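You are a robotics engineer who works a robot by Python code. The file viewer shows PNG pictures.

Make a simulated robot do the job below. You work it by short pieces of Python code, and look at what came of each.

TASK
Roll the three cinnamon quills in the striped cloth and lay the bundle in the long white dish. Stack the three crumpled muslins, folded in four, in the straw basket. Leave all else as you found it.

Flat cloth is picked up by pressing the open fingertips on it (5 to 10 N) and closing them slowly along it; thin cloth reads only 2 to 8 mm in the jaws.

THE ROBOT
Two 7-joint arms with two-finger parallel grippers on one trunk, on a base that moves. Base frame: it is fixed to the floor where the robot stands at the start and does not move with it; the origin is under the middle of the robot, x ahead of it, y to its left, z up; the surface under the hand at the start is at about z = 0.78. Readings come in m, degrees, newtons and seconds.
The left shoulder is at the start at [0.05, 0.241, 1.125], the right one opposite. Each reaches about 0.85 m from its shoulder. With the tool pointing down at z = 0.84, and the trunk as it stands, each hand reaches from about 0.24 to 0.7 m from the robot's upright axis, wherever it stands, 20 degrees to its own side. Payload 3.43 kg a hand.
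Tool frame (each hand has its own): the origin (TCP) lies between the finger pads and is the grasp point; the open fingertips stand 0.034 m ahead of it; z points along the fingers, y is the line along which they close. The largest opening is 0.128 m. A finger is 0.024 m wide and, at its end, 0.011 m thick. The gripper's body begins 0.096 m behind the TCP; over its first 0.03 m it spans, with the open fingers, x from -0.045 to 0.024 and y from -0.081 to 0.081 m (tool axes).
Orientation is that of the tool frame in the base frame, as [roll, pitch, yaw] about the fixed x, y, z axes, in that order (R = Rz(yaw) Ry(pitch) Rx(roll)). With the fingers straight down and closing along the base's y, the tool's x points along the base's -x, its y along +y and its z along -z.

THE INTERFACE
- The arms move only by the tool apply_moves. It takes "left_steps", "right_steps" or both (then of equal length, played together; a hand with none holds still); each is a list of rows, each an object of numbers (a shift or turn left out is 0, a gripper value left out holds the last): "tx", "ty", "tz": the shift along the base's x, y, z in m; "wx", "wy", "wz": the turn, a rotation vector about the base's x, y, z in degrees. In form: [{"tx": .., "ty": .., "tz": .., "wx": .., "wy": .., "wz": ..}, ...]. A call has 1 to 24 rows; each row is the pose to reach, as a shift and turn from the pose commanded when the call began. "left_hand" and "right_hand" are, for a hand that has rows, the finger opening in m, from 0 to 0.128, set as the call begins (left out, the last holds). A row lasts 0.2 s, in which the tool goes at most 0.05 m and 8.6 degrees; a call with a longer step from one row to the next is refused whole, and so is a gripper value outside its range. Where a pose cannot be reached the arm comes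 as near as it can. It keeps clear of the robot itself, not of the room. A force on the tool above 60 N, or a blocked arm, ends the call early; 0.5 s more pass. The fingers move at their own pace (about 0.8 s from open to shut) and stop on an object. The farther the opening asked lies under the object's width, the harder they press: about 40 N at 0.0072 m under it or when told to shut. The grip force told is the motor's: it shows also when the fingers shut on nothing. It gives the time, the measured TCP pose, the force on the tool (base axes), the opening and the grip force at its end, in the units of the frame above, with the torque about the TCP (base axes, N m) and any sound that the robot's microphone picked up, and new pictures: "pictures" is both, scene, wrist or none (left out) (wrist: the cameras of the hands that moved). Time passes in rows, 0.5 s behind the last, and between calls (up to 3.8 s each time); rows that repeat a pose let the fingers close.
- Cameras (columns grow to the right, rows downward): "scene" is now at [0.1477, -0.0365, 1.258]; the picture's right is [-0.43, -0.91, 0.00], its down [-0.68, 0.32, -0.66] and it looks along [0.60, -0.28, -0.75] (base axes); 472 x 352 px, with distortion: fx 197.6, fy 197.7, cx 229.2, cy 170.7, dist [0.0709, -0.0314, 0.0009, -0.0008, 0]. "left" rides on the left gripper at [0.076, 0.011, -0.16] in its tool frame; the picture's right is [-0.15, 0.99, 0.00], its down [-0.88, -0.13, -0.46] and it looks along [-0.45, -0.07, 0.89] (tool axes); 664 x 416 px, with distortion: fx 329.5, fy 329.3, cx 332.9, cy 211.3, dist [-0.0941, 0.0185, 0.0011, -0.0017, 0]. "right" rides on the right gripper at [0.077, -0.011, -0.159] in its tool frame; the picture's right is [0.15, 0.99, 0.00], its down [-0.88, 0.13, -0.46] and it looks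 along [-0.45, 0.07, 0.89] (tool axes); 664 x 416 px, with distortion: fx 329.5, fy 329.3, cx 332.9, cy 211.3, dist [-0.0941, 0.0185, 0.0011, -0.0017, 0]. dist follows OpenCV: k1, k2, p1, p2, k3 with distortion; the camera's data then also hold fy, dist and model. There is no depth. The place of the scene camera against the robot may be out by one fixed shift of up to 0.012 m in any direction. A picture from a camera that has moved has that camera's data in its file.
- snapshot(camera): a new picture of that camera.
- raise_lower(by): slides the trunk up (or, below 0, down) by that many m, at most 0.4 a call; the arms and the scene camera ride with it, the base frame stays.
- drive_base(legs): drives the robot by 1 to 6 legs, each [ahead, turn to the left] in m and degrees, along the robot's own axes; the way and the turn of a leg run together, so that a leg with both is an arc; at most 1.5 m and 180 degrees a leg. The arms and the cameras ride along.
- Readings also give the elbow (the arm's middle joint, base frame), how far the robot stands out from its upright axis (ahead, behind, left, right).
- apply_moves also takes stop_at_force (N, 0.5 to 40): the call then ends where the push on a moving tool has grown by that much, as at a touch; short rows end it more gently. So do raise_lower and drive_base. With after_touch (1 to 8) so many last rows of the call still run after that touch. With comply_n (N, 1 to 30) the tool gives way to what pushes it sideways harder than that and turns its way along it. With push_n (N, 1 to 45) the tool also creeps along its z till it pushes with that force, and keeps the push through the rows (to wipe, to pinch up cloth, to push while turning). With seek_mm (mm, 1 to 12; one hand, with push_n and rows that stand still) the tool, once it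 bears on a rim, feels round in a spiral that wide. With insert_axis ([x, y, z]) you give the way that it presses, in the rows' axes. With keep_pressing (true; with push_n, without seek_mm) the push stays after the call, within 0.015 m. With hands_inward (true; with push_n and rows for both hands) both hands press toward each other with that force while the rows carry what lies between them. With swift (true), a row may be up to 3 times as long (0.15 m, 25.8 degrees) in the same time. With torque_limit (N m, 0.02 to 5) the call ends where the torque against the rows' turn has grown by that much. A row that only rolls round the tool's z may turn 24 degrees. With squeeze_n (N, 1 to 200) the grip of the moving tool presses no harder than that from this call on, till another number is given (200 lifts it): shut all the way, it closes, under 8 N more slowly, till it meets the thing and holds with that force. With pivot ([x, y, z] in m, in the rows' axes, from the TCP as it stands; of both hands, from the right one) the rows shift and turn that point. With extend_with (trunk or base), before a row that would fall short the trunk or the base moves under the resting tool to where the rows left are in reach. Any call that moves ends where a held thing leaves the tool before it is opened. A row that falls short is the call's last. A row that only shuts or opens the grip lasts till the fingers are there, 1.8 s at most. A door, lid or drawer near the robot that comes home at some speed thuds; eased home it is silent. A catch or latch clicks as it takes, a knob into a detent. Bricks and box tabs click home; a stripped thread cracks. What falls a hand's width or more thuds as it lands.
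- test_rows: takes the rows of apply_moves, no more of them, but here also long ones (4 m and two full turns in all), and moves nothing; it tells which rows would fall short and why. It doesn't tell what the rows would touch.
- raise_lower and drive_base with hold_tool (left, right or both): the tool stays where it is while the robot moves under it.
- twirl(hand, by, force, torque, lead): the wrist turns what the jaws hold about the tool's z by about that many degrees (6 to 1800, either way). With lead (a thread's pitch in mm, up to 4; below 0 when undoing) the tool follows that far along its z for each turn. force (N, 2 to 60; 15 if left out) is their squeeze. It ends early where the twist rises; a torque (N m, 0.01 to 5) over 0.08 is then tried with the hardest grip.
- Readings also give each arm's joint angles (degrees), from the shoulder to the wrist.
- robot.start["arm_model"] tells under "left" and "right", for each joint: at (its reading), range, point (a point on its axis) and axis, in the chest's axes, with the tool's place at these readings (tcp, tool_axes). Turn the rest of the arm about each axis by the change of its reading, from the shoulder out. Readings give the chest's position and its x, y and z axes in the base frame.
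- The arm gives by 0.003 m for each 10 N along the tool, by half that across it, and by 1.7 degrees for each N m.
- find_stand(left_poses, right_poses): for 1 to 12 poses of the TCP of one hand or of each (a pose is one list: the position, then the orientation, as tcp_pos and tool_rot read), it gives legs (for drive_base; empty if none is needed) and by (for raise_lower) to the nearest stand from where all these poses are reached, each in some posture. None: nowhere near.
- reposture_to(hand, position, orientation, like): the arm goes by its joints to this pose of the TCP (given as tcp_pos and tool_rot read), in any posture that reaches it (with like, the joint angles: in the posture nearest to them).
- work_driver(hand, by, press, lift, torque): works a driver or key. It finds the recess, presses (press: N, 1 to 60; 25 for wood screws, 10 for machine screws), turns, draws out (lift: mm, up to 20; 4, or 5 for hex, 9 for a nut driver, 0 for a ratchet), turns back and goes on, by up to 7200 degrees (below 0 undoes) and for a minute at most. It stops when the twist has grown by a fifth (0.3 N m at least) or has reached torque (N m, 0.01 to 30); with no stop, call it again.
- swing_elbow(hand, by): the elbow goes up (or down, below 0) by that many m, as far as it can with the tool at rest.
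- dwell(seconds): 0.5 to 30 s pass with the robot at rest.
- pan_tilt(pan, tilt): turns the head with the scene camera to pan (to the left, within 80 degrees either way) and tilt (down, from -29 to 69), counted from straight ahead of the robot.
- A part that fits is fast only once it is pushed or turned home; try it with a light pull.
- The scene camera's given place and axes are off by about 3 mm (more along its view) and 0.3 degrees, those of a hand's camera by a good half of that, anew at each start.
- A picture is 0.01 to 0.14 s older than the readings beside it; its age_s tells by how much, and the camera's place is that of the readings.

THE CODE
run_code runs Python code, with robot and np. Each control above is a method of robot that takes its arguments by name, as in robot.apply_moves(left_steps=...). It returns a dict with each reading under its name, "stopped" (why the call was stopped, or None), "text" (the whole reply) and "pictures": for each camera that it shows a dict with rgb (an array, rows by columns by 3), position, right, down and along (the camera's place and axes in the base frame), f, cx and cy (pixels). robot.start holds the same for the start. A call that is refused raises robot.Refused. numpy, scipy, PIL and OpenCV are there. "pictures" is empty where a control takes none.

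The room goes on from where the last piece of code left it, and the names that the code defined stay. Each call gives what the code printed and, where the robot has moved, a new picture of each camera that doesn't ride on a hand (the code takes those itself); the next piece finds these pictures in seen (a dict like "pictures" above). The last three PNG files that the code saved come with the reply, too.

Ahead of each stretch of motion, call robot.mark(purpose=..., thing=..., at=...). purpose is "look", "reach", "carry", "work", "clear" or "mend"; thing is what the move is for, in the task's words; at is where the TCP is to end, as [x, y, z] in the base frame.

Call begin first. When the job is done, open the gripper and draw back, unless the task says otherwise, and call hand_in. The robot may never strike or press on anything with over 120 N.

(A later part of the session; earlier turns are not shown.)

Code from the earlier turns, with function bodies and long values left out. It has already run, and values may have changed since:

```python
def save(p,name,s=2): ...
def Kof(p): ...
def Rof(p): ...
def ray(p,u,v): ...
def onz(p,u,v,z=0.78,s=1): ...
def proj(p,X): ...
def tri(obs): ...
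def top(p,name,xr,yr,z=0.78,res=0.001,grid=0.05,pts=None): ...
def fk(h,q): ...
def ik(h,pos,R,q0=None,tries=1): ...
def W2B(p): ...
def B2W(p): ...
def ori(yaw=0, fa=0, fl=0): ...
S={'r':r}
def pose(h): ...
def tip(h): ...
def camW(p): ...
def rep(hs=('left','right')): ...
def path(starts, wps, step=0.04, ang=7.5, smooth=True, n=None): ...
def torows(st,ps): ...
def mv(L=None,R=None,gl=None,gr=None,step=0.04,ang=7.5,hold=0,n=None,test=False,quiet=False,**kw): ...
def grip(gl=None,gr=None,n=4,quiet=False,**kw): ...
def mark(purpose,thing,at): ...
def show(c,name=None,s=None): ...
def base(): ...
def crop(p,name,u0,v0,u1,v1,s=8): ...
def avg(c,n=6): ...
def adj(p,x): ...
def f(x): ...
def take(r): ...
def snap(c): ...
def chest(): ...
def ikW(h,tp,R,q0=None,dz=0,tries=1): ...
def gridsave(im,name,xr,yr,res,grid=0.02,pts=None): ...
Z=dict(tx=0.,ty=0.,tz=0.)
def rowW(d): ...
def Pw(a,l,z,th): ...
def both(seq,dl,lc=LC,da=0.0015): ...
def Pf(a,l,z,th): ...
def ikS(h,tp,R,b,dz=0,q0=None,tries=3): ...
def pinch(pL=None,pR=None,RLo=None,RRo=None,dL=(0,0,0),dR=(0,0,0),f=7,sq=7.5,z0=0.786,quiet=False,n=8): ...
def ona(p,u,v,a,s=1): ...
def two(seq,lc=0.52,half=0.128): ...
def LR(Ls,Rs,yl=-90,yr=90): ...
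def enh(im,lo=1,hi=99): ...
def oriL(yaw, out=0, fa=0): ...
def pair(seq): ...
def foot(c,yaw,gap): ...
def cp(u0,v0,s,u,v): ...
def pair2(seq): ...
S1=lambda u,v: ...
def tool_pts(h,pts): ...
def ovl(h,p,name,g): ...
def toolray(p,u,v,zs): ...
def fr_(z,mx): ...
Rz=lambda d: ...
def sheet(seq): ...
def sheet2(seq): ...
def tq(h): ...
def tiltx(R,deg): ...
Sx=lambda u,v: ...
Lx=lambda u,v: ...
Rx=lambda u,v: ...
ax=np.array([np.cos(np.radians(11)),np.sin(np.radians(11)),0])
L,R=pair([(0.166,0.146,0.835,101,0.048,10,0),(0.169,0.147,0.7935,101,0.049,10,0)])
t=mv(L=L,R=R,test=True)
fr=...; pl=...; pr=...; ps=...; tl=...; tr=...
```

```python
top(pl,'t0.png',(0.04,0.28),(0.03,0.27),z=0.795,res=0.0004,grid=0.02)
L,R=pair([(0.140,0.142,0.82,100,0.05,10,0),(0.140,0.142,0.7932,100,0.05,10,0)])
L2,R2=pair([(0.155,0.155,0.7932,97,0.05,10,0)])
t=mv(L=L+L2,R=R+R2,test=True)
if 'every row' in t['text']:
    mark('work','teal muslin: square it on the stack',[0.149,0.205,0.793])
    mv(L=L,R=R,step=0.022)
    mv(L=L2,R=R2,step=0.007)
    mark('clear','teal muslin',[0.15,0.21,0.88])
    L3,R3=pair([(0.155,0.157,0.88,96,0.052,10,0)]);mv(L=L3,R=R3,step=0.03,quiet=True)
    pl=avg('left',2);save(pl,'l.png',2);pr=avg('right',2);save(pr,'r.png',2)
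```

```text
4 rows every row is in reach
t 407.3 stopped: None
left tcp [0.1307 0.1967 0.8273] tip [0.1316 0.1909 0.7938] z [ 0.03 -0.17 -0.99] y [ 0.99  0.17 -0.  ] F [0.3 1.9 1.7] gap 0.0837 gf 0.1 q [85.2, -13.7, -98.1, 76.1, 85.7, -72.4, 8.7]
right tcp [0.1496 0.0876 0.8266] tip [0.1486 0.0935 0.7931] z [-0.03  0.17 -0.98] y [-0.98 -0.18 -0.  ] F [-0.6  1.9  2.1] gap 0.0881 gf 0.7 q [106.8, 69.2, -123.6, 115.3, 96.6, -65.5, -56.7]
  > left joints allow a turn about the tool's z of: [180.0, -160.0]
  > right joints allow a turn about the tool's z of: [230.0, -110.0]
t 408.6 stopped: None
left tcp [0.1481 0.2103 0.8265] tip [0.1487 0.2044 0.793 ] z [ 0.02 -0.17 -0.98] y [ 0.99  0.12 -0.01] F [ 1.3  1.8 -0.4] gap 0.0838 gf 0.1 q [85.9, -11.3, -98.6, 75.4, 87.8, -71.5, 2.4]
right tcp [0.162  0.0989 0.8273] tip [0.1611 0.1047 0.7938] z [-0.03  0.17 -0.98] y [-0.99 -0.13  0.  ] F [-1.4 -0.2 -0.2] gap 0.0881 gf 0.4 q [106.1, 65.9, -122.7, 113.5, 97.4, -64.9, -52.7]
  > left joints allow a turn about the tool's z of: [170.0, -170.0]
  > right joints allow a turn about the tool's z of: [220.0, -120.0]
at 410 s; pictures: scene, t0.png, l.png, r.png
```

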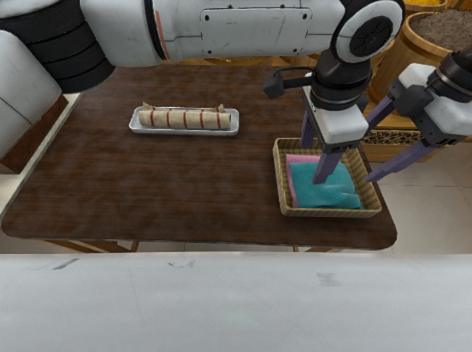

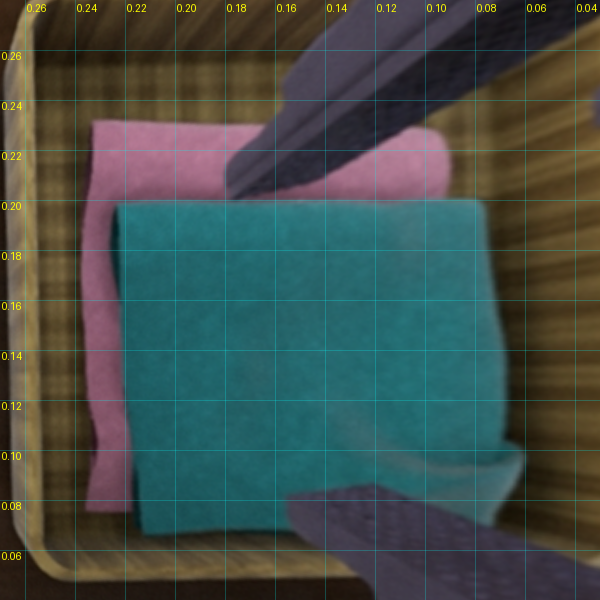

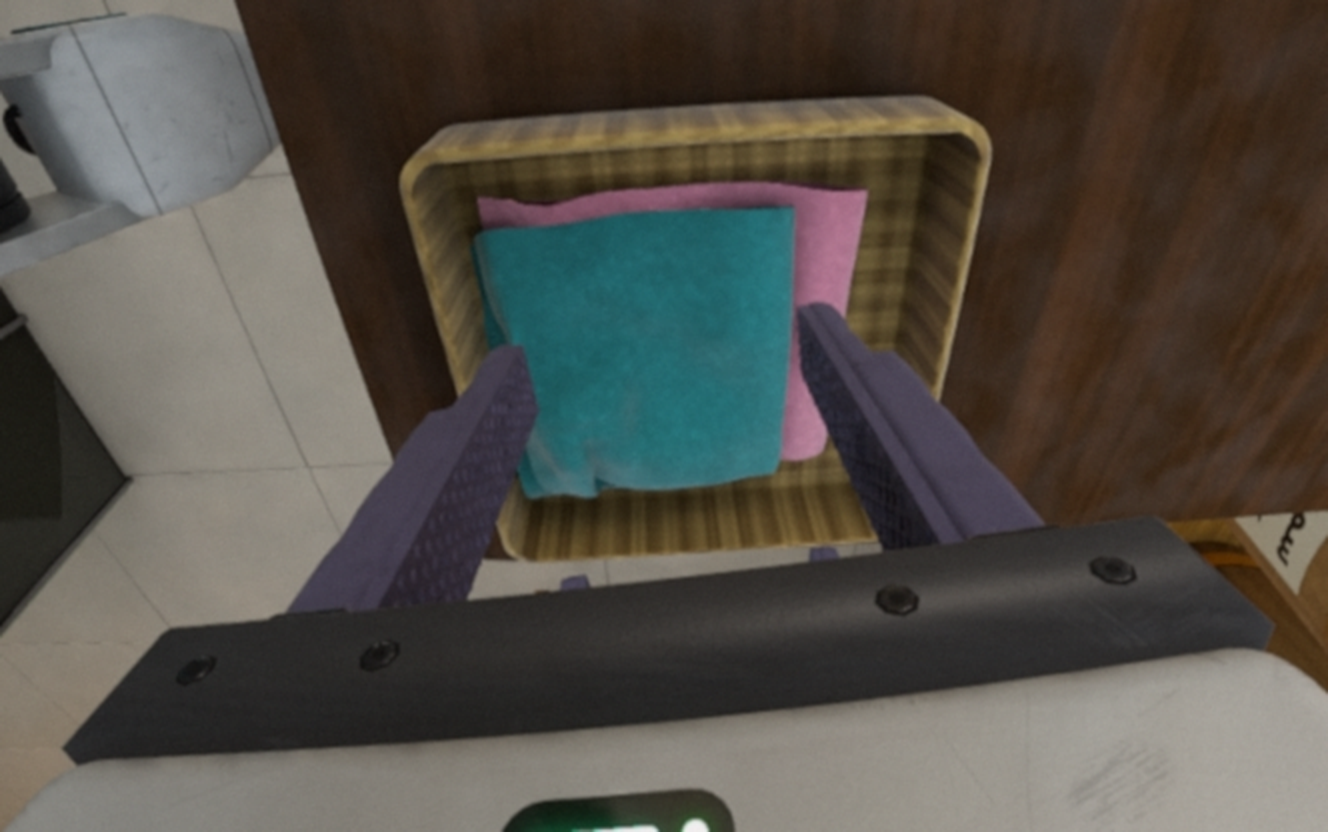

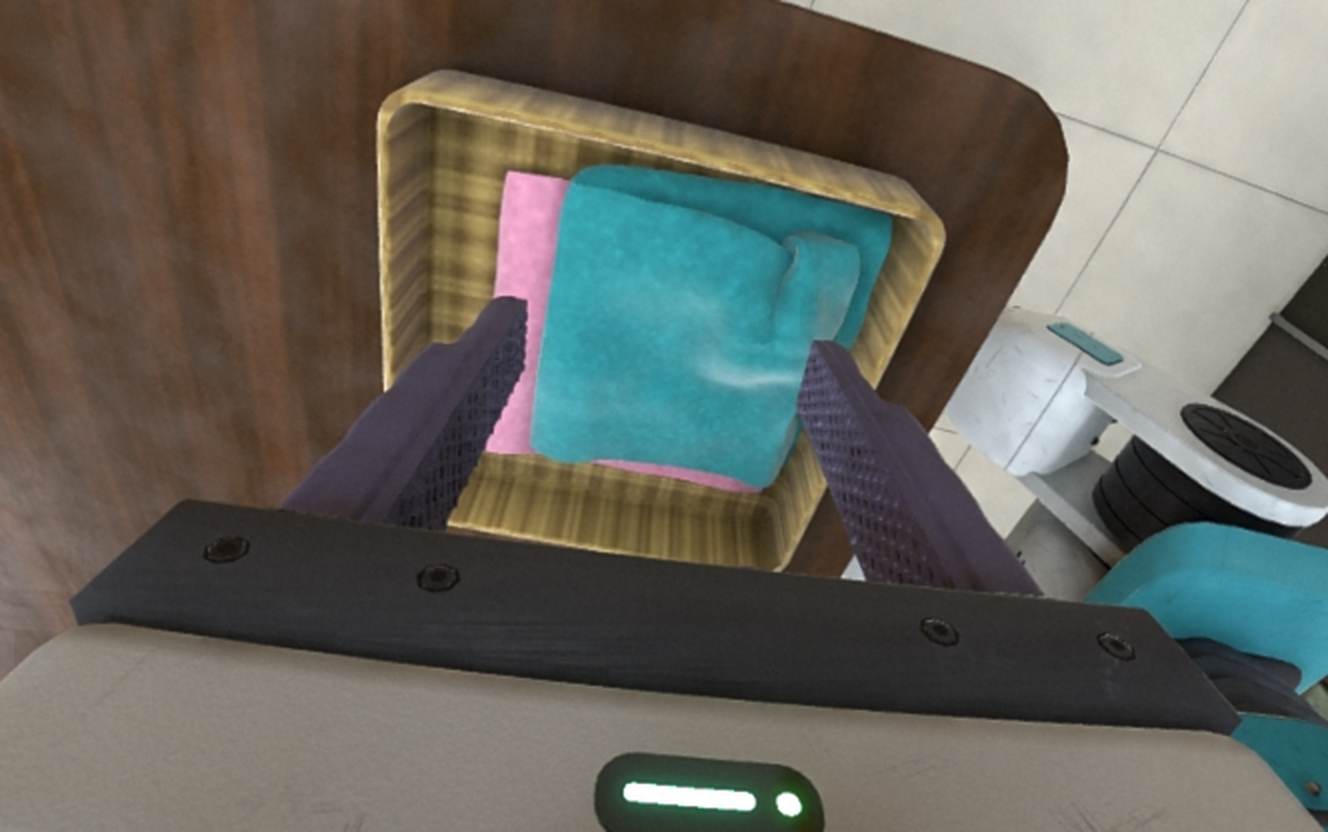

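```python
teal_top=(pl,pr)
L=[([0.15,0.26,0.96],oriL(-86,8)),([0.13,0.55,1.02],oriL(-90,5))]
R=[([0.16,0.11,0.96],oriL(92,8)),([0.15,0.16,1.02],oriL(90,5))]
t=mv(L=L,R=R,test=True)
if 'every row' in t['text']:
    mark('clear','hands up for the drive',[0.13,0.55,1.02])
    mv(L=L,R=R,gl=0.04,gr=0.05)
print(S['r']['stands out'],S['r']['left_elbow'],S['r']['right_elbow'],S['r']['robot x, y, heading'],base())
ps=avg('scene',4);crop(ps,'s.png',260,125,400,230,8)
```

```text
11 rows every row is in reach
t 412.7 stopped: None
left tcp [0.1296 0.5528 1.0537] tip [0.1296 0.5499 1.0198] z [ 0.   -0.09 -1.  ] y [1. 0. 0.] F [ 0.9  1.3 -0.7] gap 0.0398 gf 0.1 q [104.5, 46.0, -76.2, 113.0, 111.3, -103.1, -20.0]
right tcp [0.1494 0.1572 1.0536] tip [0.1495 0.1603 1.0197] z [ 0.    0.09 -1.  ] y [-1.  0. -0.] F [-0.4 -1.5 -1.2] gap 0.0501 gf 0.1 q [129.7, 55.2, -107.4, 112.8, 119.0, -91.8, -32.3]
  > left joints allow a turn about the tool's z of: [150.0, -200.0]
  > right joints allow a turn about the tool's z of: [220.0, -140.0]
[0.45, 0.28, 0.52, 0.55] [1.205, -0.013, 1.191] [0.298, 0.225, 1.248] [0.8117, 0.3379, -100.4] (np.float64(-0.2459763948874166), np.float64(0.3728583017155306), 1.8999999999999773)
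at 413 s; pictures: scene, s.png
```

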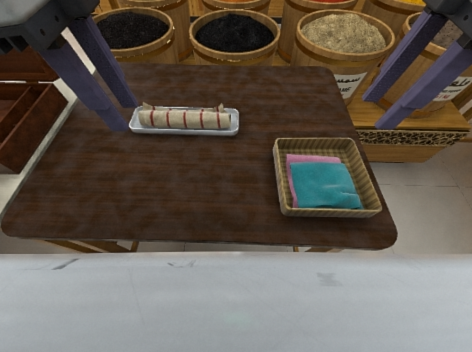

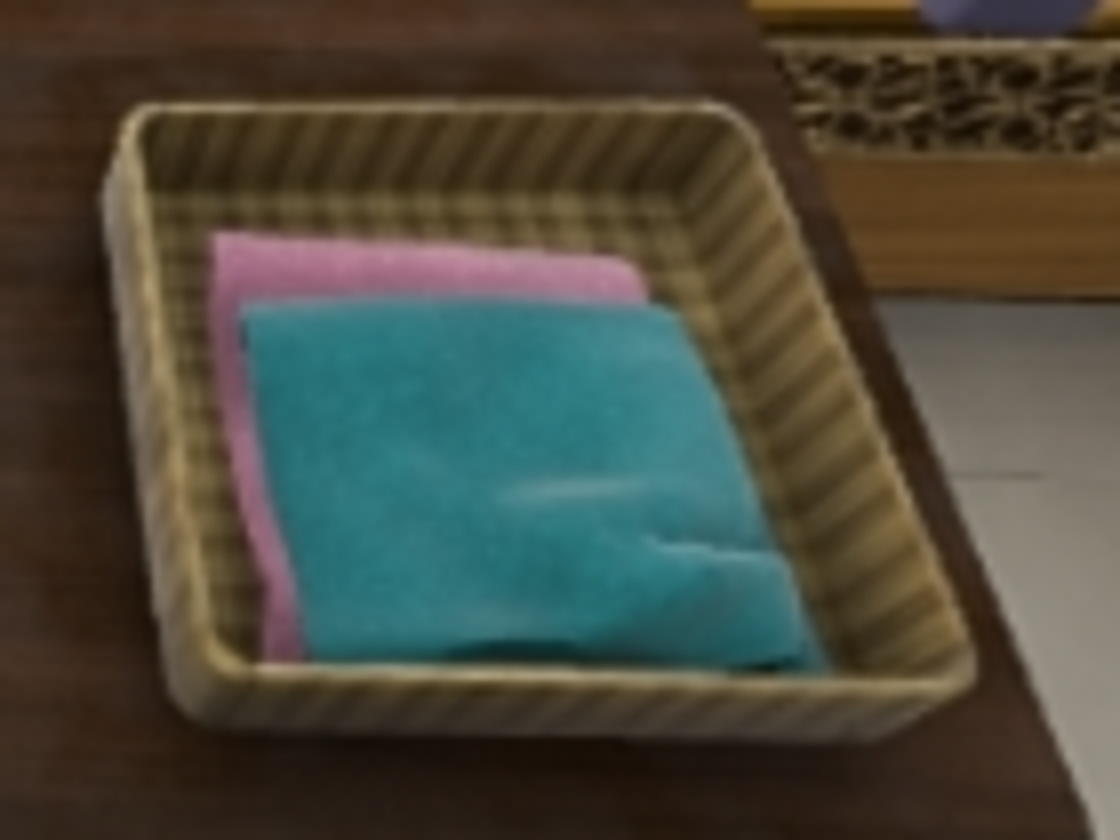

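```python
print(B2W(np.array([0,0,0.])))
robot.mark(purpose='reach',thing='purple muslin on the white table',at=[float(x) for x in W2B(np.array([0.33,1.46,0.9]))])
r=take(robot.drive_base(legs=[[-0.24,88]]));print(r['stopped'],base())
r=take(robot.pan_tilt(pan=-25,tilt=35));ps=snap('scene');save(ps,'s.png',2)
```

```text
[ 0.25708407 -0.34822662  0.        ]
None (np.float64(-0.3963786564902104), np.float64(0.21724606021517567), 87.60000000000002)
at 418 s; pictures: scene, s.png
```

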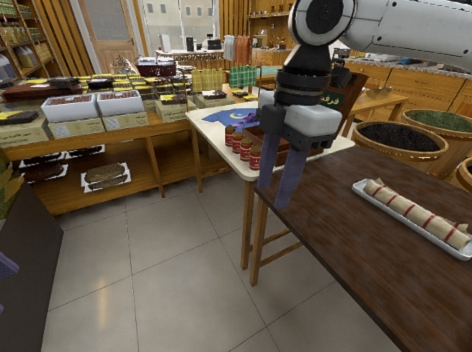

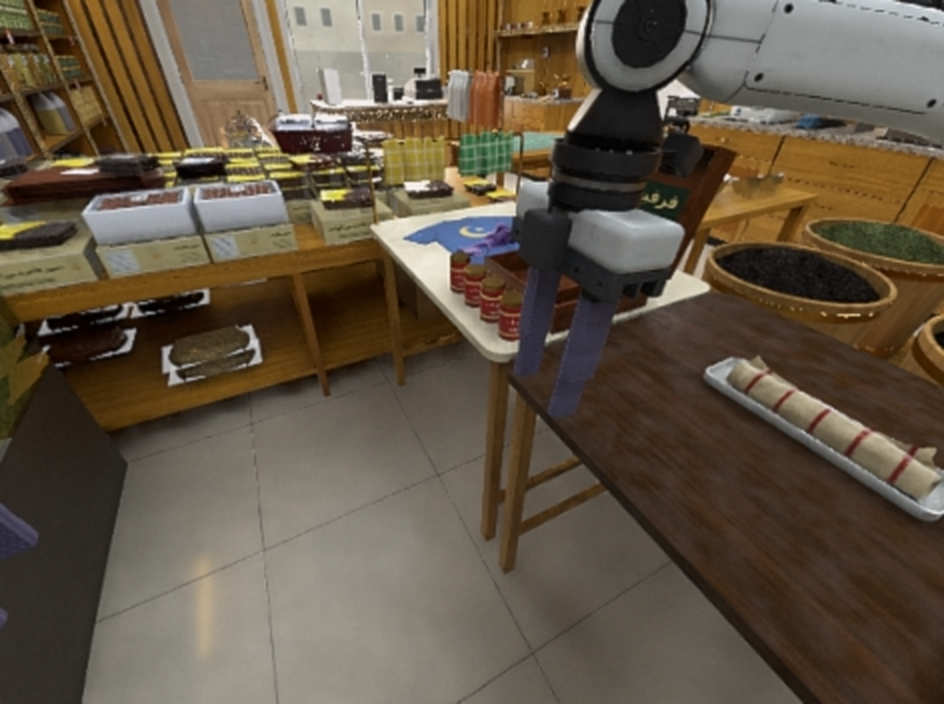

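```python
print(onz(ps,128,463,0,2),onz(ps,485,540,0,2),onz(ps,325,395,0,2),onz(ps,110,432,0,2))
r=take(robot.drive_base(legs=[[1.12,1.5]]));print(r['stopped'],base())
r=take(robot.pan_tilt(pan=-72,tilt=38));ps=avg('scene',4);save(ps,'s.png',2);rep()
```

```text
[-1.03520197  1.87447215  0.        ] [0.02811274 0.96630532 0.        ] [-0.29371104  1.90846465  0.        ] [-1.12284201  2.0985324   0.        ]
None (np.float64(-0.3819783687449039), np.float64(1.3407020458740944), 90.10000000000002)
t 425.7 stopped: None
left tcp [-0.5508  1.7215  1.0544] tip [-0.5478  1.7214  1.0205] z [ 0.09 -0.   -1.  ] y [0.02 1.   0.  ] F [ 0.1  0.9 -0.7] gap 0.0398 gf 0.1 q [104.5, 46.0, -76.2, 112.8, 111.3, -103.2, -20.0]
right tcp [-0.1545  1.7308  1.0534] tip [-0.1575  1.7308  1.0195] z [-0.09  0.   -1.  ] y [-0.03 -1.    0.  ] F [ 0.4 -0.  -0.4] gap 0.0501 gf 0.1 q [129.4, 55.0, -107.3, 112.5, 119.0, -92.0, -32.5]
at 426 s; pictures: scene, s.png
```

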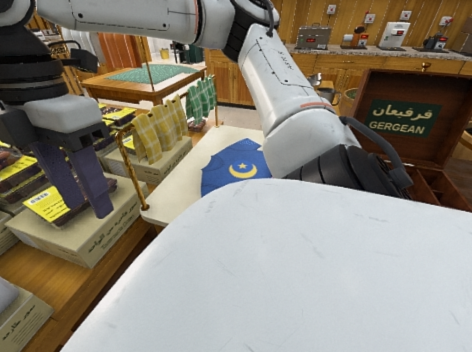

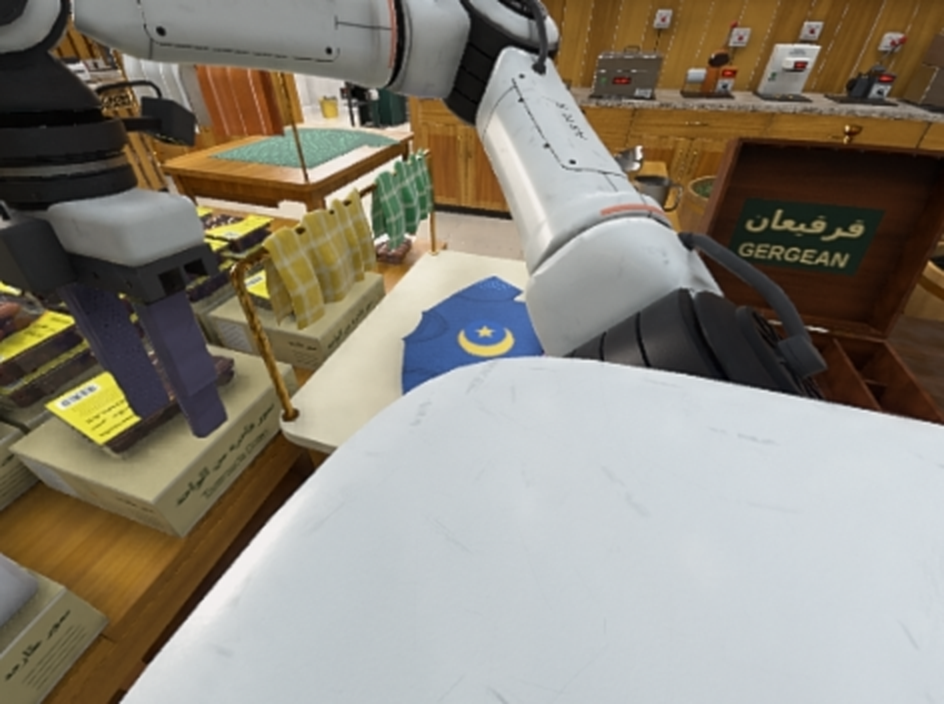

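```python
R=[([0.04,1.60,1.02],ori(150,5)),([0.29,1.46,0.97],ori(100,12))]
t=mv(R=R,test=True);print(ikW('right',[0.29,1.46,0.97],ori(100,12)))
if 'every row' in t['text']:
    mark('reach','purple muslin',[0.30,1.46,0.86])
    mv(R=R[:1],quiet=True);pr0=avg('right',3)
    mv(R=R[1:]);pr=avg('right',4);save(pr0,'r0.png',2);save(pr,'r.png',2)
```

```text
15 rows right hand would fall short: row 6, 7, 8, 9, 10, 11, 12, 13, 14, 15 (row 6: joint 6 at its end (1 is at the shoulder); short by 0.018 m and 2.0 degrees; another posture of the arm reaches the last pose; with extend_with the robot looks for a place from which the rows are in reach)
(array([ 102.,  129.,  -73.,  107.,   78., -112.,  -37.]), np.float64(0.0), array([0.12, 1.22, 1.1 ]))
at 426 s; pictures: scene
```

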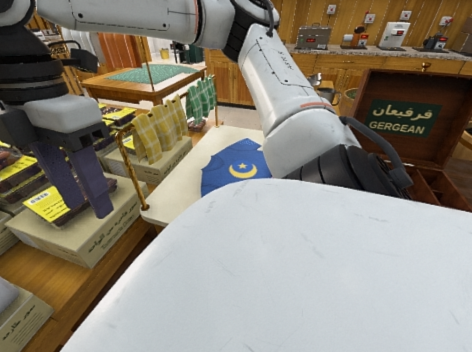

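```python
for yaw,fa,fl in[(100,25,20),(120,25,25),(100,30,30),(140,25,20)]:
    R=[([0.04,1.62,1.01],ori((yaw+180)/2,fa*0.6,fl*0.6)),([0.29,1.46,0.96],ori(yaw,fa,fl))]
    print(yaw,fa,fl,ikW('right',[0.29,1.46,0.96],ori(yaw,fa,fl)),end=' ');mv(R=R,test=True)
```

```text
100 25 20 (array([ 137.,  144.,  -78.,  123.,   62., -112.,  -51.]), np.float64(2.1), array([0.06, 1.23, 0.96])) 15 rows right hand would fall short: row 6, 7, 8, 9, 10, 11, 12, 13, 14, 15 (row 6: joint 6 at its end (1 is at the shoulder); short by 0.011 m and 2.0 degrees; another posture of the arm reaches the last pose; with extend_with the robot looks for a place from which the rows are in reach)
120 25 25 (array([ 140.,  144.,  -76.,  121.,   64., -112.,  -73.]), np.float64(11.2), array([0.06, 1.24, 0.95])) 15 rows every row is in reach
100 30 30 (array([ 145.,  144.,  -76.,  121.,   61., -112.,  -56.]), np.float64(29.6), array([0.06, 1.25, 0.94])) 15 rows right hand would fall short: row 7, 8, 9, 10, 11, 12, 13, 14, 15 (row 7: joint 4, 6 at its end (1 is at the shoulder); short by 0.029 m and 6.0 degrees; another posture of the arm reaches the last pose; with extend_with the robot looks for a place from which the rows are in reach)
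140 25 20 (array([ 137.,  144.,  -78.,  123.,   62., -112.,  -91.]), np.float64(2.1), array([0.06, 1.23, 0.96])) 15 rows right hand would fall short: row 6, 7, 8, 9, 10, 11, 12, 13, 14, 15 (row 6: joint 1, 6 at its end (1 is at the shoulder); short by 0.013 m and 2.0 degrees; another posture of the arm reaches the last pose; with extend_with the robot looks for a place from which the rows are in reach)
at 426 s; pictures: scene
```

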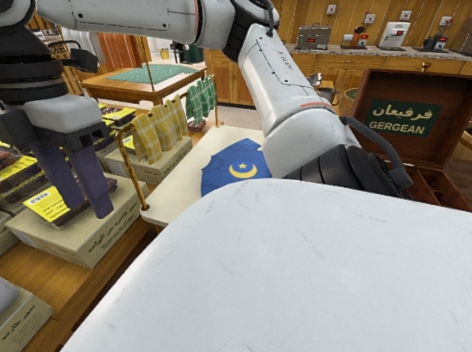

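```python
for yaw,fa,fl in[(120,0,0),(120,10,-10),(120,0,-15),(120,20,-15),(120,-10,0),(120,30,-10)]:
    R=[([0.06,1.63,1.0],ori((yaw+180)/2,fa*0.6,fl*0.6)),([0.29,1.47,0.95],ori(yaw,fa,fl))]
    print(yaw,fa,fl,ikW('right',[0.29,1.47,0.95],ori(yaw,fa,fl)),ikW('right',[0.29,1.46,0.82],ori(yaw,fa,fl))[0],end=' ');mv(R=R,test=True)
for hd in(60,45):
    print(hd,ikS('right',[0.30,1.46,0.82],ori(100,15),(-0.382,1.34,hd)),ikS('right',[0.30,1.46,1.1],ori(100,15),(-0.382,1.34,hd)))
```

```text
120 0 0 (array([  99.,  124.,  -76.,   94.,   86., -112.,  -61.]), np.float64(0.0), array([0.13, 1.24, 1.11])) [101. 129. -99.  96.  83. -90. -62.] 15 rows every row is in reach
120 10 -10 (array([  92.,  122.,  -76.,  103.,   79., -112.,  -53.]), np.float64(0.0), array([0.13, 1.25, 1.13])) [  98.  126. -101.  105.   72.  -92.  -50.] 15 rows right hand would fall short: row 7, 8, 9, 10, 11, 12, 13, 14, 15 (row 7: joint 1, 3, 6 at its end (1 is at the shoulder); short by 0.022 m and 3.0 degrees; another posture of the arm reaches the last pose; with extend_with the robot looks for a place from which the rows are in reach)
120 0 -15 (array([  76.,  116.,  -69.,   89.,   89., -112.,  -57.]), np.float64(0.0), array([0.15, 1.28, 1.16])) [  99.  118. -103.   92.   79.  -99.  -56.] 15 rows right hand would fall short: row 7, 8, 9, 10, 11, 12, 13, 14, 15 (row 7: joint 1, 3, 6 at its end (1 is at the shoulder); short by 0.022 m and 3.0 degrees; another posture of the arm reaches the last pose; with extend_with the robot looks for a place from which the rows are in reach)
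120 20 -15 (array([  90.,  121.,  -77.,  112.,   71., -112.,  -45.]), np.float64(0.0), array([0.14, 1.25, 1.13])) [  95.  124. -105.  113.   61.  -94.  -39.] 15 rows right hand would fall short: row 7, 8, 9, 10, 11, 12, 13, 14, 15 (row 7: joint 3, 6 at its end (1 is at the shoulder); short by 0.011 m and 2.0 degrees; another posture of the arm reaches the last pose; with extend_with the robot looks for a place from which the rows are in reach)
120 -10 0 (array([  90.,  120.,  -74.,   81.,   96., -112.,  -66.]), np.float64(0.0), array([0.14, 1.26, 1.13])) [ 103.  124. -100.   83.   90.  -96.  -70.] 15 rows every row is in reach
120 30 -10 (array([ 101.,  127.,  -85.,  124.,   59., -111.,  -44.]), np.float64(0.0), array([0.12, 1.23, 1.1 ])) [  94.  129. -108.  123.   49.  -88.  -31.] 15 rows right hand would fall short: row 7, 8, 9, 10, 11, 12, 13, 14, 15 (row 7: joint 1, 3, 6 at its end (1 is at the shoulder); short by 0.009 m and 1.0 degrees; another posture of the arm reaches the last pose; with extend_with the robot looks for a place from which the rows are in reach)
60 (array([ 107.,   79., -117.,   98.,   76.,  -76.,  -19.]), np.float64(0.0)) (array([ 137.,   67., -109.,   82.,   89., -112.,  -32.]), np.float64(0.0))
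45 (array([ 104.,   51., -119.,   84.,   86.,  -70.,  -21.]), np.float64(0.0)) (array([ 124.,   43., -104.,   65.,   94., -103.,  -36.]), np.float64(0.0))
at 426 s; pictures: scene
```

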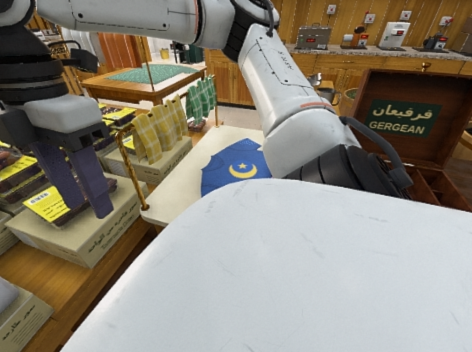

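```python
r=take(robot.drive_base(legs=[[0.0,-40]]));print(r['stopped'],base())
r=take(robot.pan_tilt(pan=-30,tilt=42));ps=avg('scene',4);save(ps,'s.png',2);rep()
pr=avg('right',3);save(pr,'r.png',2)
```

```text
None (np.float64(-0.3797238003892237), np.float64(1.3430359099510203), 50.80000000000001)
t 429.6 stopped: None
left tcp [-0.2691  1.7424  1.0543] tip [-0.2668  1.7404  1.0204] z [ 0.07 -0.06 -1.  ] y [ 0.66  0.75 -0.  ] F [-0.2  0.6 -1.1] gap 0.0398 gf 0.1 q [104.4, 46.0, -76.1, 112.8, 111.3, -103.2, -20.0]
right tcp [0.0413 1.4956 1.0535] tip [0.039  1.4976 1.0196] z [-0.07  0.06 -1.  ] y [-0.66 -0.75  0.  ] F [0.3 0.6 0.1] gap 0.0501 gf 0.1 q [129.4, 55.1, -107.2, 112.5, 119.0, -92.0, -32.4]
at 430 s; pictures: scene, s.png, r.png
```

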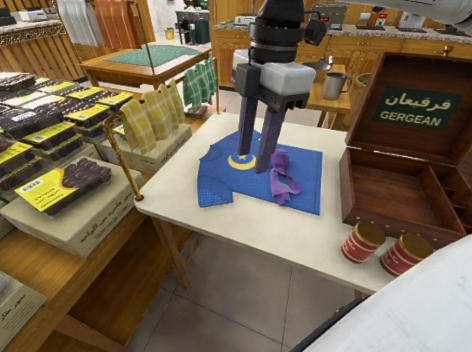

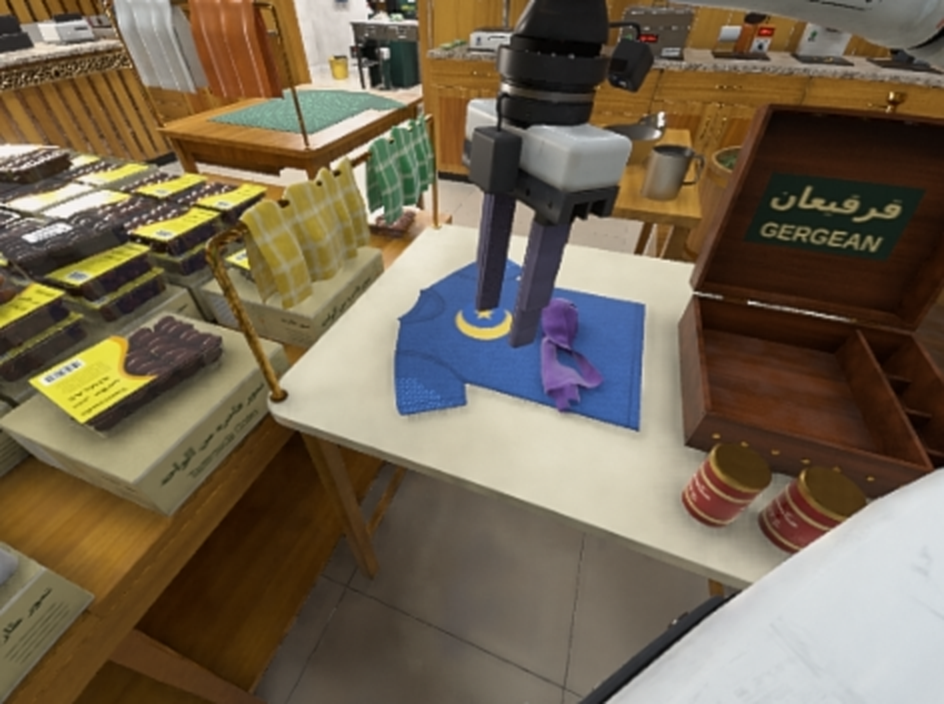

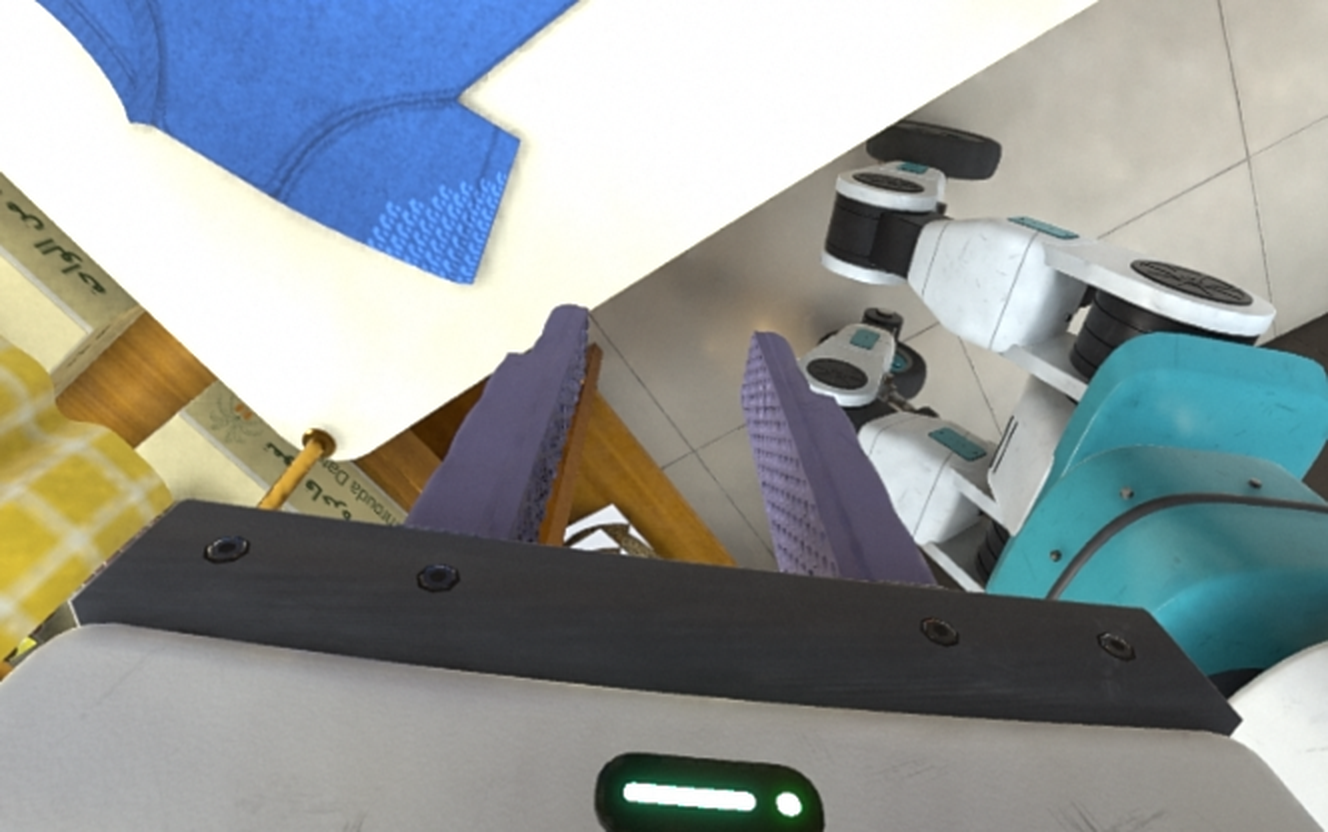

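```python
ps_shirt=ps
print([onz(ps,u,v,0.79,2).round(3) for u,v in[(562,410),(603,383),(560,305),(545,385)]],[onz(ps,u,v,0.781,2).round(3) for u,v in[(640,430),(645,304),(399,414),(466,404)]])
R=[([0.15,1.46,0.97],ori(115,8)),([0.24,1.44,0.92],ori(90,15))]
t=mv(R=R,test=True)
if 'every row' in t['text']:
    mark('reach','purple muslin',[0.25,1.44,0.82])
    mv(R=R,gr=0.04);pr=avg('right',4);save(pr,'r.png',2);ps=avg('scene',4);crop(ps,'s.png',240,130,330,220,10)
```

```text
[array([0.15 , 1.419, 0.79 ]), array([0.227, 1.367, 0.79 ]), array([0.41 , 1.466, 0.79 ]), array([0.19 , 1.452, 0.79 ])] [array([0.161, 1.307, 0.781]), array([0.483, 1.308, 0.781]), array([0.064, 1.65 , 0.781]), array([0.117, 1.56 , 0.781])]
8 rows every row is in reach
t 431.7 stopped: None
right tcp [0.2317 1.4403 0.9528] tip [0.2404 1.4402 0.9199] z [ 0.26 -0.   -0.97] y [-0.97  0.   -0.26] F [-0.3 -0.6 -0.4] gap 0.04 gf 0.0 q [124.1, 66.7, -122.3, 105.8, 87.3, -85.3, -3.2]
  > right joints allow a turn about the tool's z of: [170.0, -160.0]
at 432 s; pictures: scene, r.png, s.png
```

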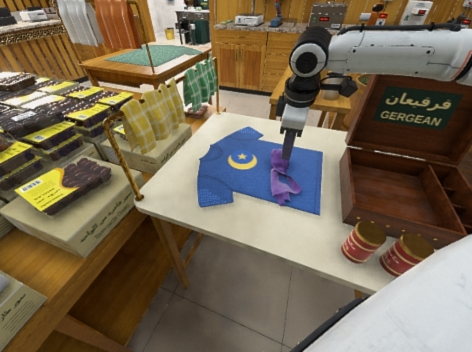

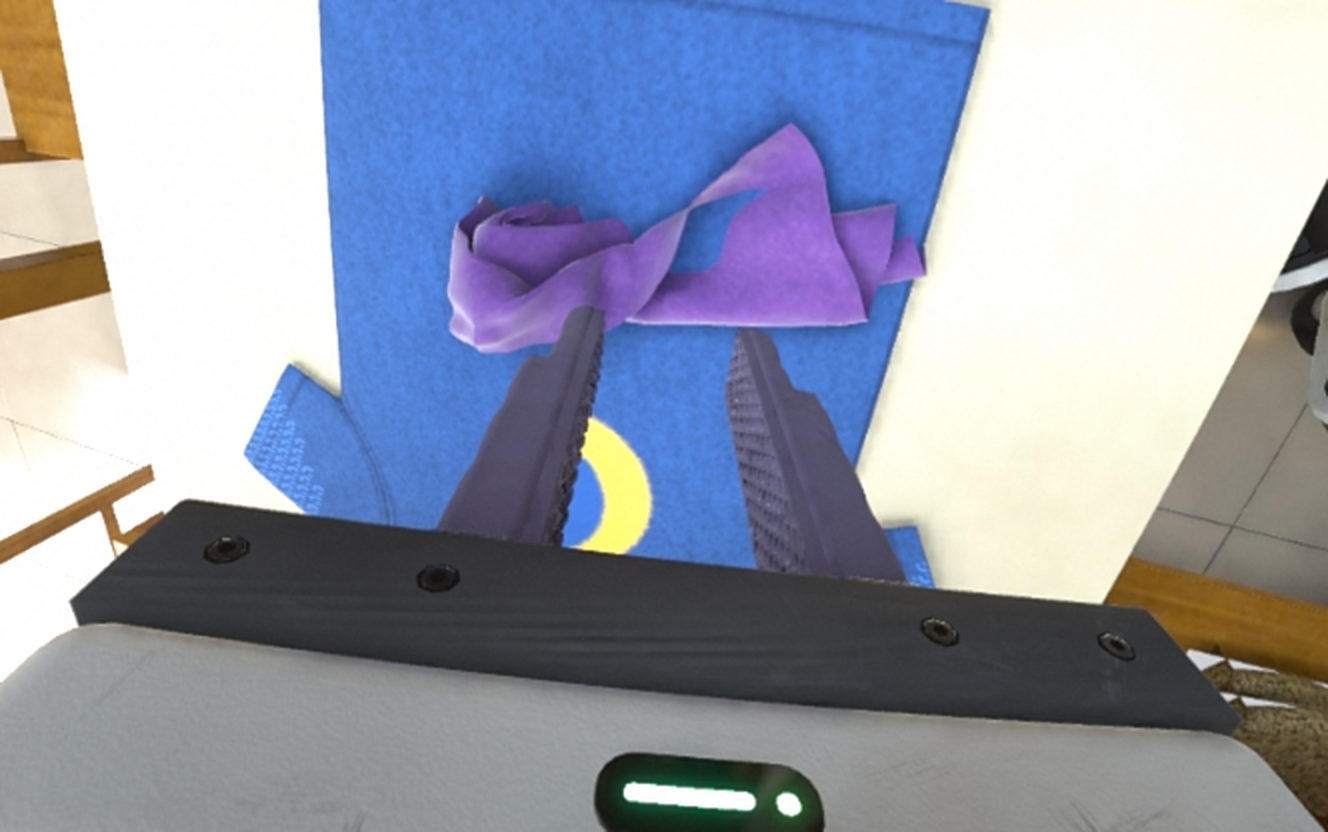

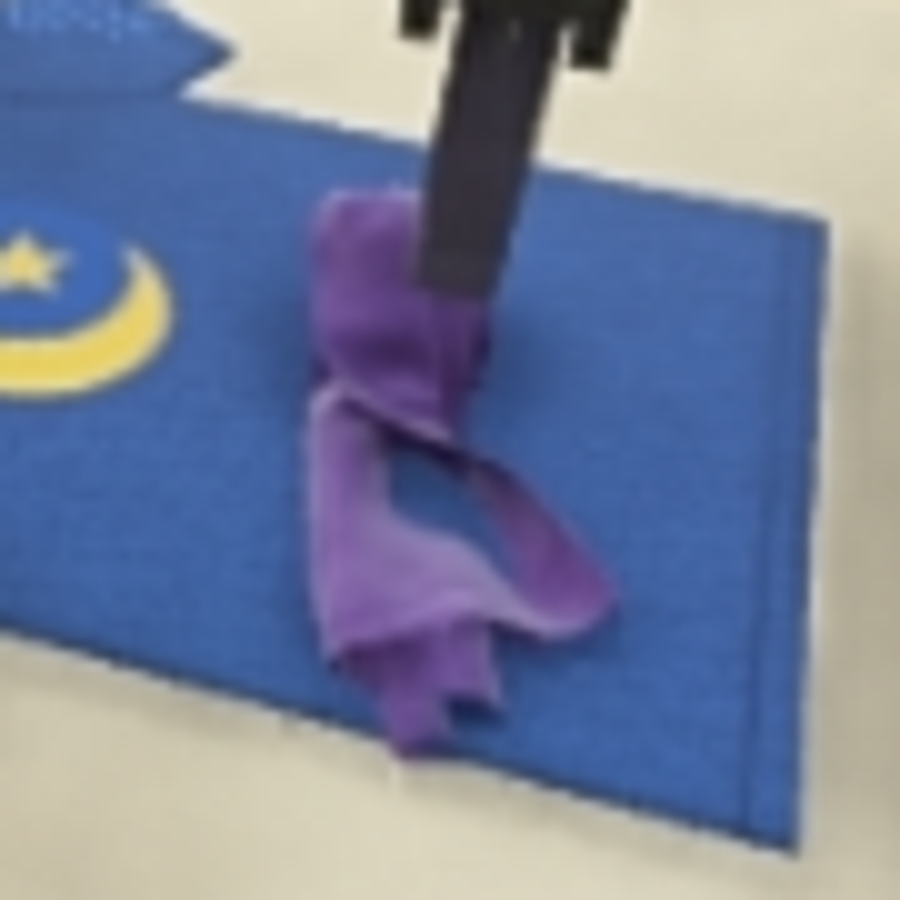

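```python
crop(pr,'r.png',210,50,480,190,5)
Sx=lambda u,v:(ps,*cp(240,130,10,u,v),1)
for nm,o in [('right tip',[Sx(615,600),(pr,792,124,2)]),('left near',[Sx(330,662),(pr,867,320,2)]),('step1',[Sx(500,708),(pr,895,206,2)]),('step2',[Sx(400,760),(pr,925,275,2)]),('step2b',[Sx(448,735),(pr,912,237,2)]),('twist',[Sx(465,452),(pr,690,209,2)]),('far',[Sx(325,195),(pr,475,348,2)])]:
    X,r=tri(o);print(nm,X.round(4),np.round(r,4))
```

```text
right tip [0.2258 1.3677 0.7972] [0.0012 0.0012]
left near [0.1724 1.447  0.7927] [0.0013 0.0013]
step1 [0.1739 1.3944 0.7912] [0.002 0.002]
step2 [0.1509 1.4212 0.7826] [0.0001 0.0001]
step2b [0.1624 1.4071 0.7858] [0.0023 0.0023]
twist [0.2639 1.4163 0.8077] [0.0073 0.0073]
far [0.3534 1.4906 0.836 ] [0.0019 0.0019]
at 432 s; pictures: r.png
```

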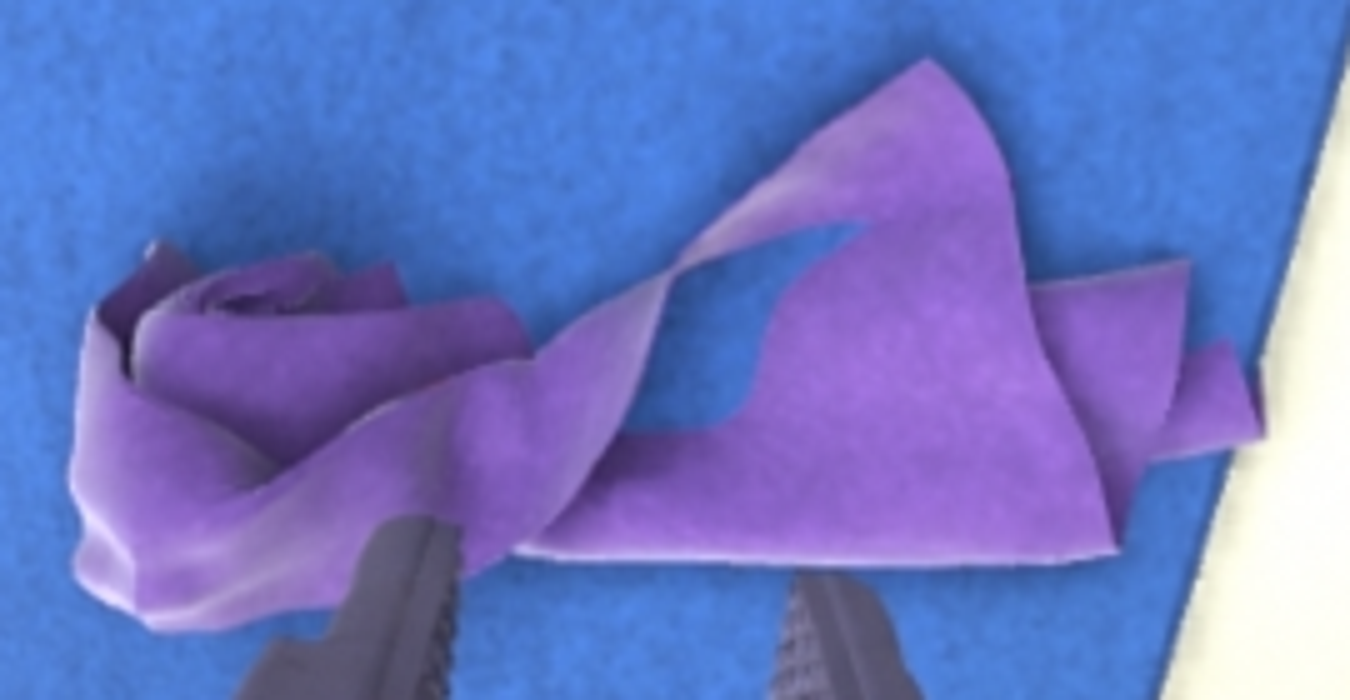

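```python
Rx=lambda u,v,z:onz(pr,*cp(210,50,5,u,v),z).round(4)
print([Rx(*q) for q in[(930,58,0.797),(860,103,0.799),(800,145,0.801),(740,195,0.805),(680,262,0.81)]])
print([Rx(*q) for q in[(975,110,0.799),(1005,165,0.80),(1030,290,0.80)]],Rx(868,222,0.784),Rx(700,265,0.784))
K=np.array([0.2258,1.3677]);ef=np.array([np.cos(np.radians(45)),np.sin(np.radians(45))]);nf=np.array([-ef[1],ef[0]])
c=K+ef*0.016+nf*0.011
RP=tiltx(ori(45),-5);print(RP.round(3),c)
R=[([c[0],c[1],0.88],ori(60,5)),([c[0],c[1],0.825],RP)]
t=mv(R=R+[([c[0],c[1],0.785],RP)],test=True)
if 'every row' in t['text']:
    mark('reach','purple muslin corner',[c[0],c[1],0.786])
    pr1=pr;mv(R=R,gr=0.04,step=0.03);pr=avg('right',3);save(pr,'r.png',2)
```

```text
[array([0.2259, 1.3661, 0.797 ]), array([0.2362, 1.3754, 0.799 ]), array([0.2451, 1.384 , 0.801 ]), array([0.2535, 1.3939, 0.805 ]), array([0.2614, 1.4066, 0.81  ])]
[array([0.2163, 1.3731, 0.799 ]), array([0.2091, 1.3811, 0.8   ]), array([0.2  , 1.401, 0.8  ])] [0.2322 1.3965 0.784 ] [0.2627 1.4102 0.784 ]
[[-0.707 -0.704  0.062]
 [-0.707  0.704 -0.062]
 [-0.    -0.087 -0.996]] [0.22933553 1.38679188]
9 rows every row is in reach
t 433.9 stopped: None
right tcp [0.2269 1.388  0.8588] tip [0.2291 1.386  0.8249] z [ 0.07 -0.06 -1.  ] y [-0.7   0.71 -0.09] F [0.6 0.2 0.2] gap 0.04 gf 0.0 q [113.0, 73.1, -123.9, 102.1, 89.5, -79.6, 33.1]
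  > right joints allow a turn about the tool's z of: [130.0, -200.0]
at 434 s; pictures: scene, r.png
```

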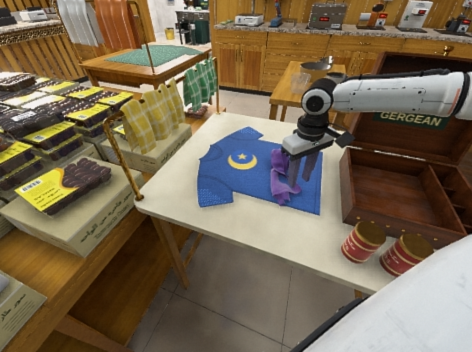

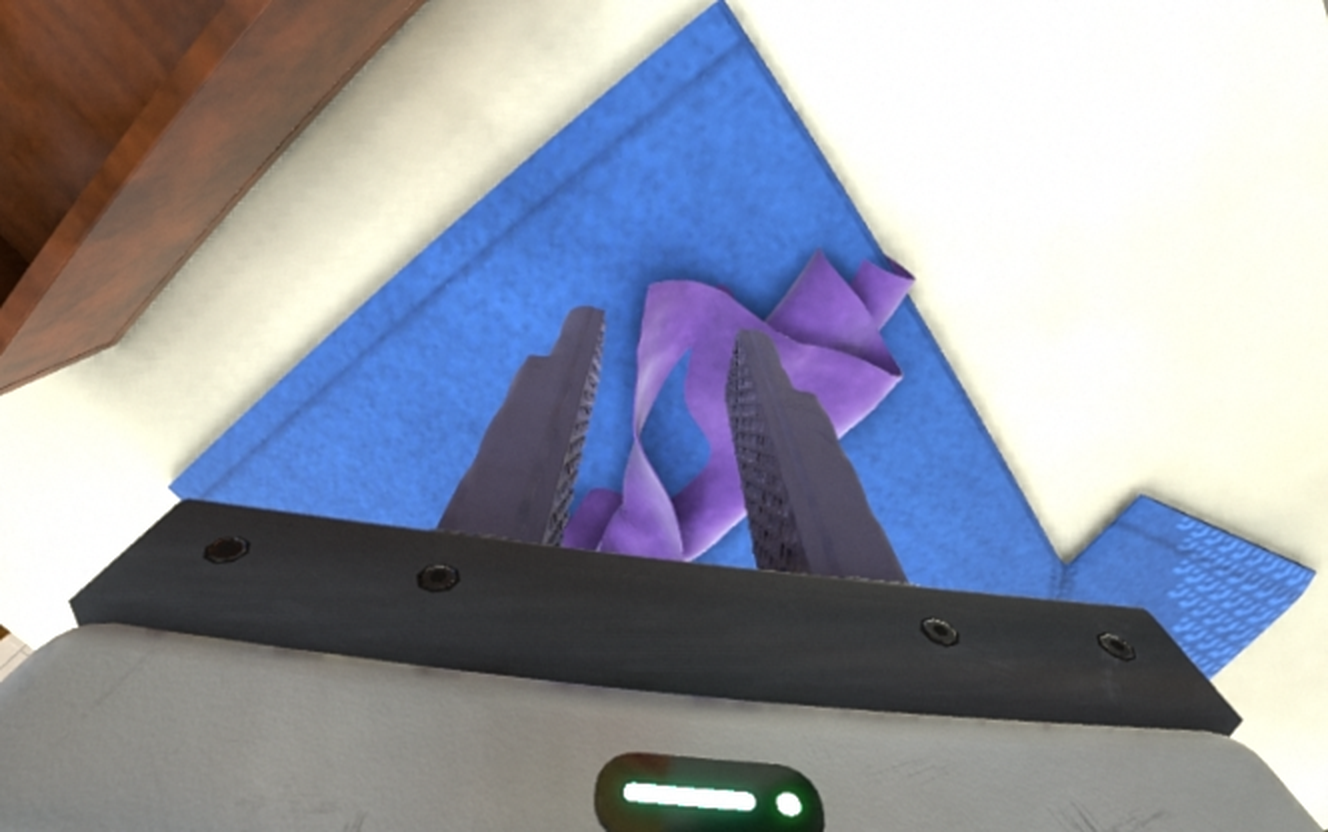

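```python
R1=lambda u,v:(pr1,*cp(210,50,5,u,v),1)
for nm,o in [('corner',[R1(930,58),(pr,649,285,2)]),('twist',[R1(672,270),(pr,638,435,2)]),('hole tip',[R1(868,222),(pr,690,349,2)]),('cross',[R1(1030,290),(pr,765,322,2)]),('step1',[R1(1190,260),(pr,820,250,2)])]:
    X,r=tri(o);print(nm,X.round(4),np.round(r,4))
top(pr,'t.png',(0.16,0.30),(1.33,1.47),z=0.792,res=0.0002,grid=0.02,pts=foot(c,45,0.04))
```

```text
corner [0.2257 1.3667 0.7933] [0.0008 0.0008]
twist [0.2659 1.4118 0.791 ] [0.0009 0.0009]
hole tip [0.232  1.3979 0.778 ] [0.0011 0.0011]
cross [0.2    1.4021 0.7911] [0. 0.]
step1 [0.1719 1.3926 0.7834] [0.0011 0.0011]
at 434 s; pictures: t.png
```

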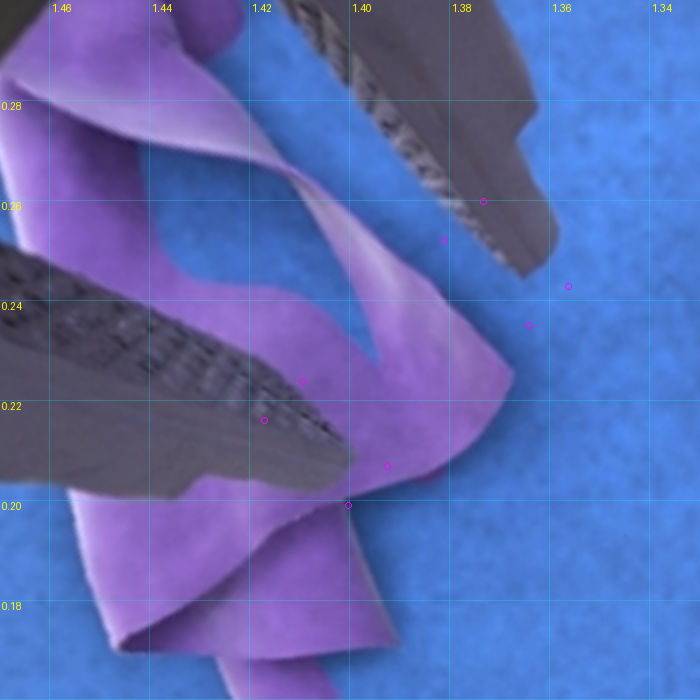

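```python
c=K+ef*0.015+nf*0.011
mv(R=[([c[0],c[1],0.788],RP)],step=0.02,quiet=True)
take(robot.apply_moves(push_n=5,keep_pressing=True,right_steps=[Z]*5));rep(['right'])
pr=avg('right',2);crop(pr,'r.png',240,90,440,280,5)
```

```text
t 436.3 stopped: None
right tcp [0.2263 1.3888 0.819 ] tip [0.2284 1.3867 0.7851] z [ 0.06 -0.06 -1.  ] y [-0.71  0.7  -0.09] F [-0.6 -2.2  5.9] gap 0.04 gf 0.0 q [104.8, 72.0, -121.7, 100.4, 87.1, -74.6, 33.4]
  > right joints allow a turn about the tool's z of: [130.0, -200.0]
at 436 s; pictures: scene, r.png
```

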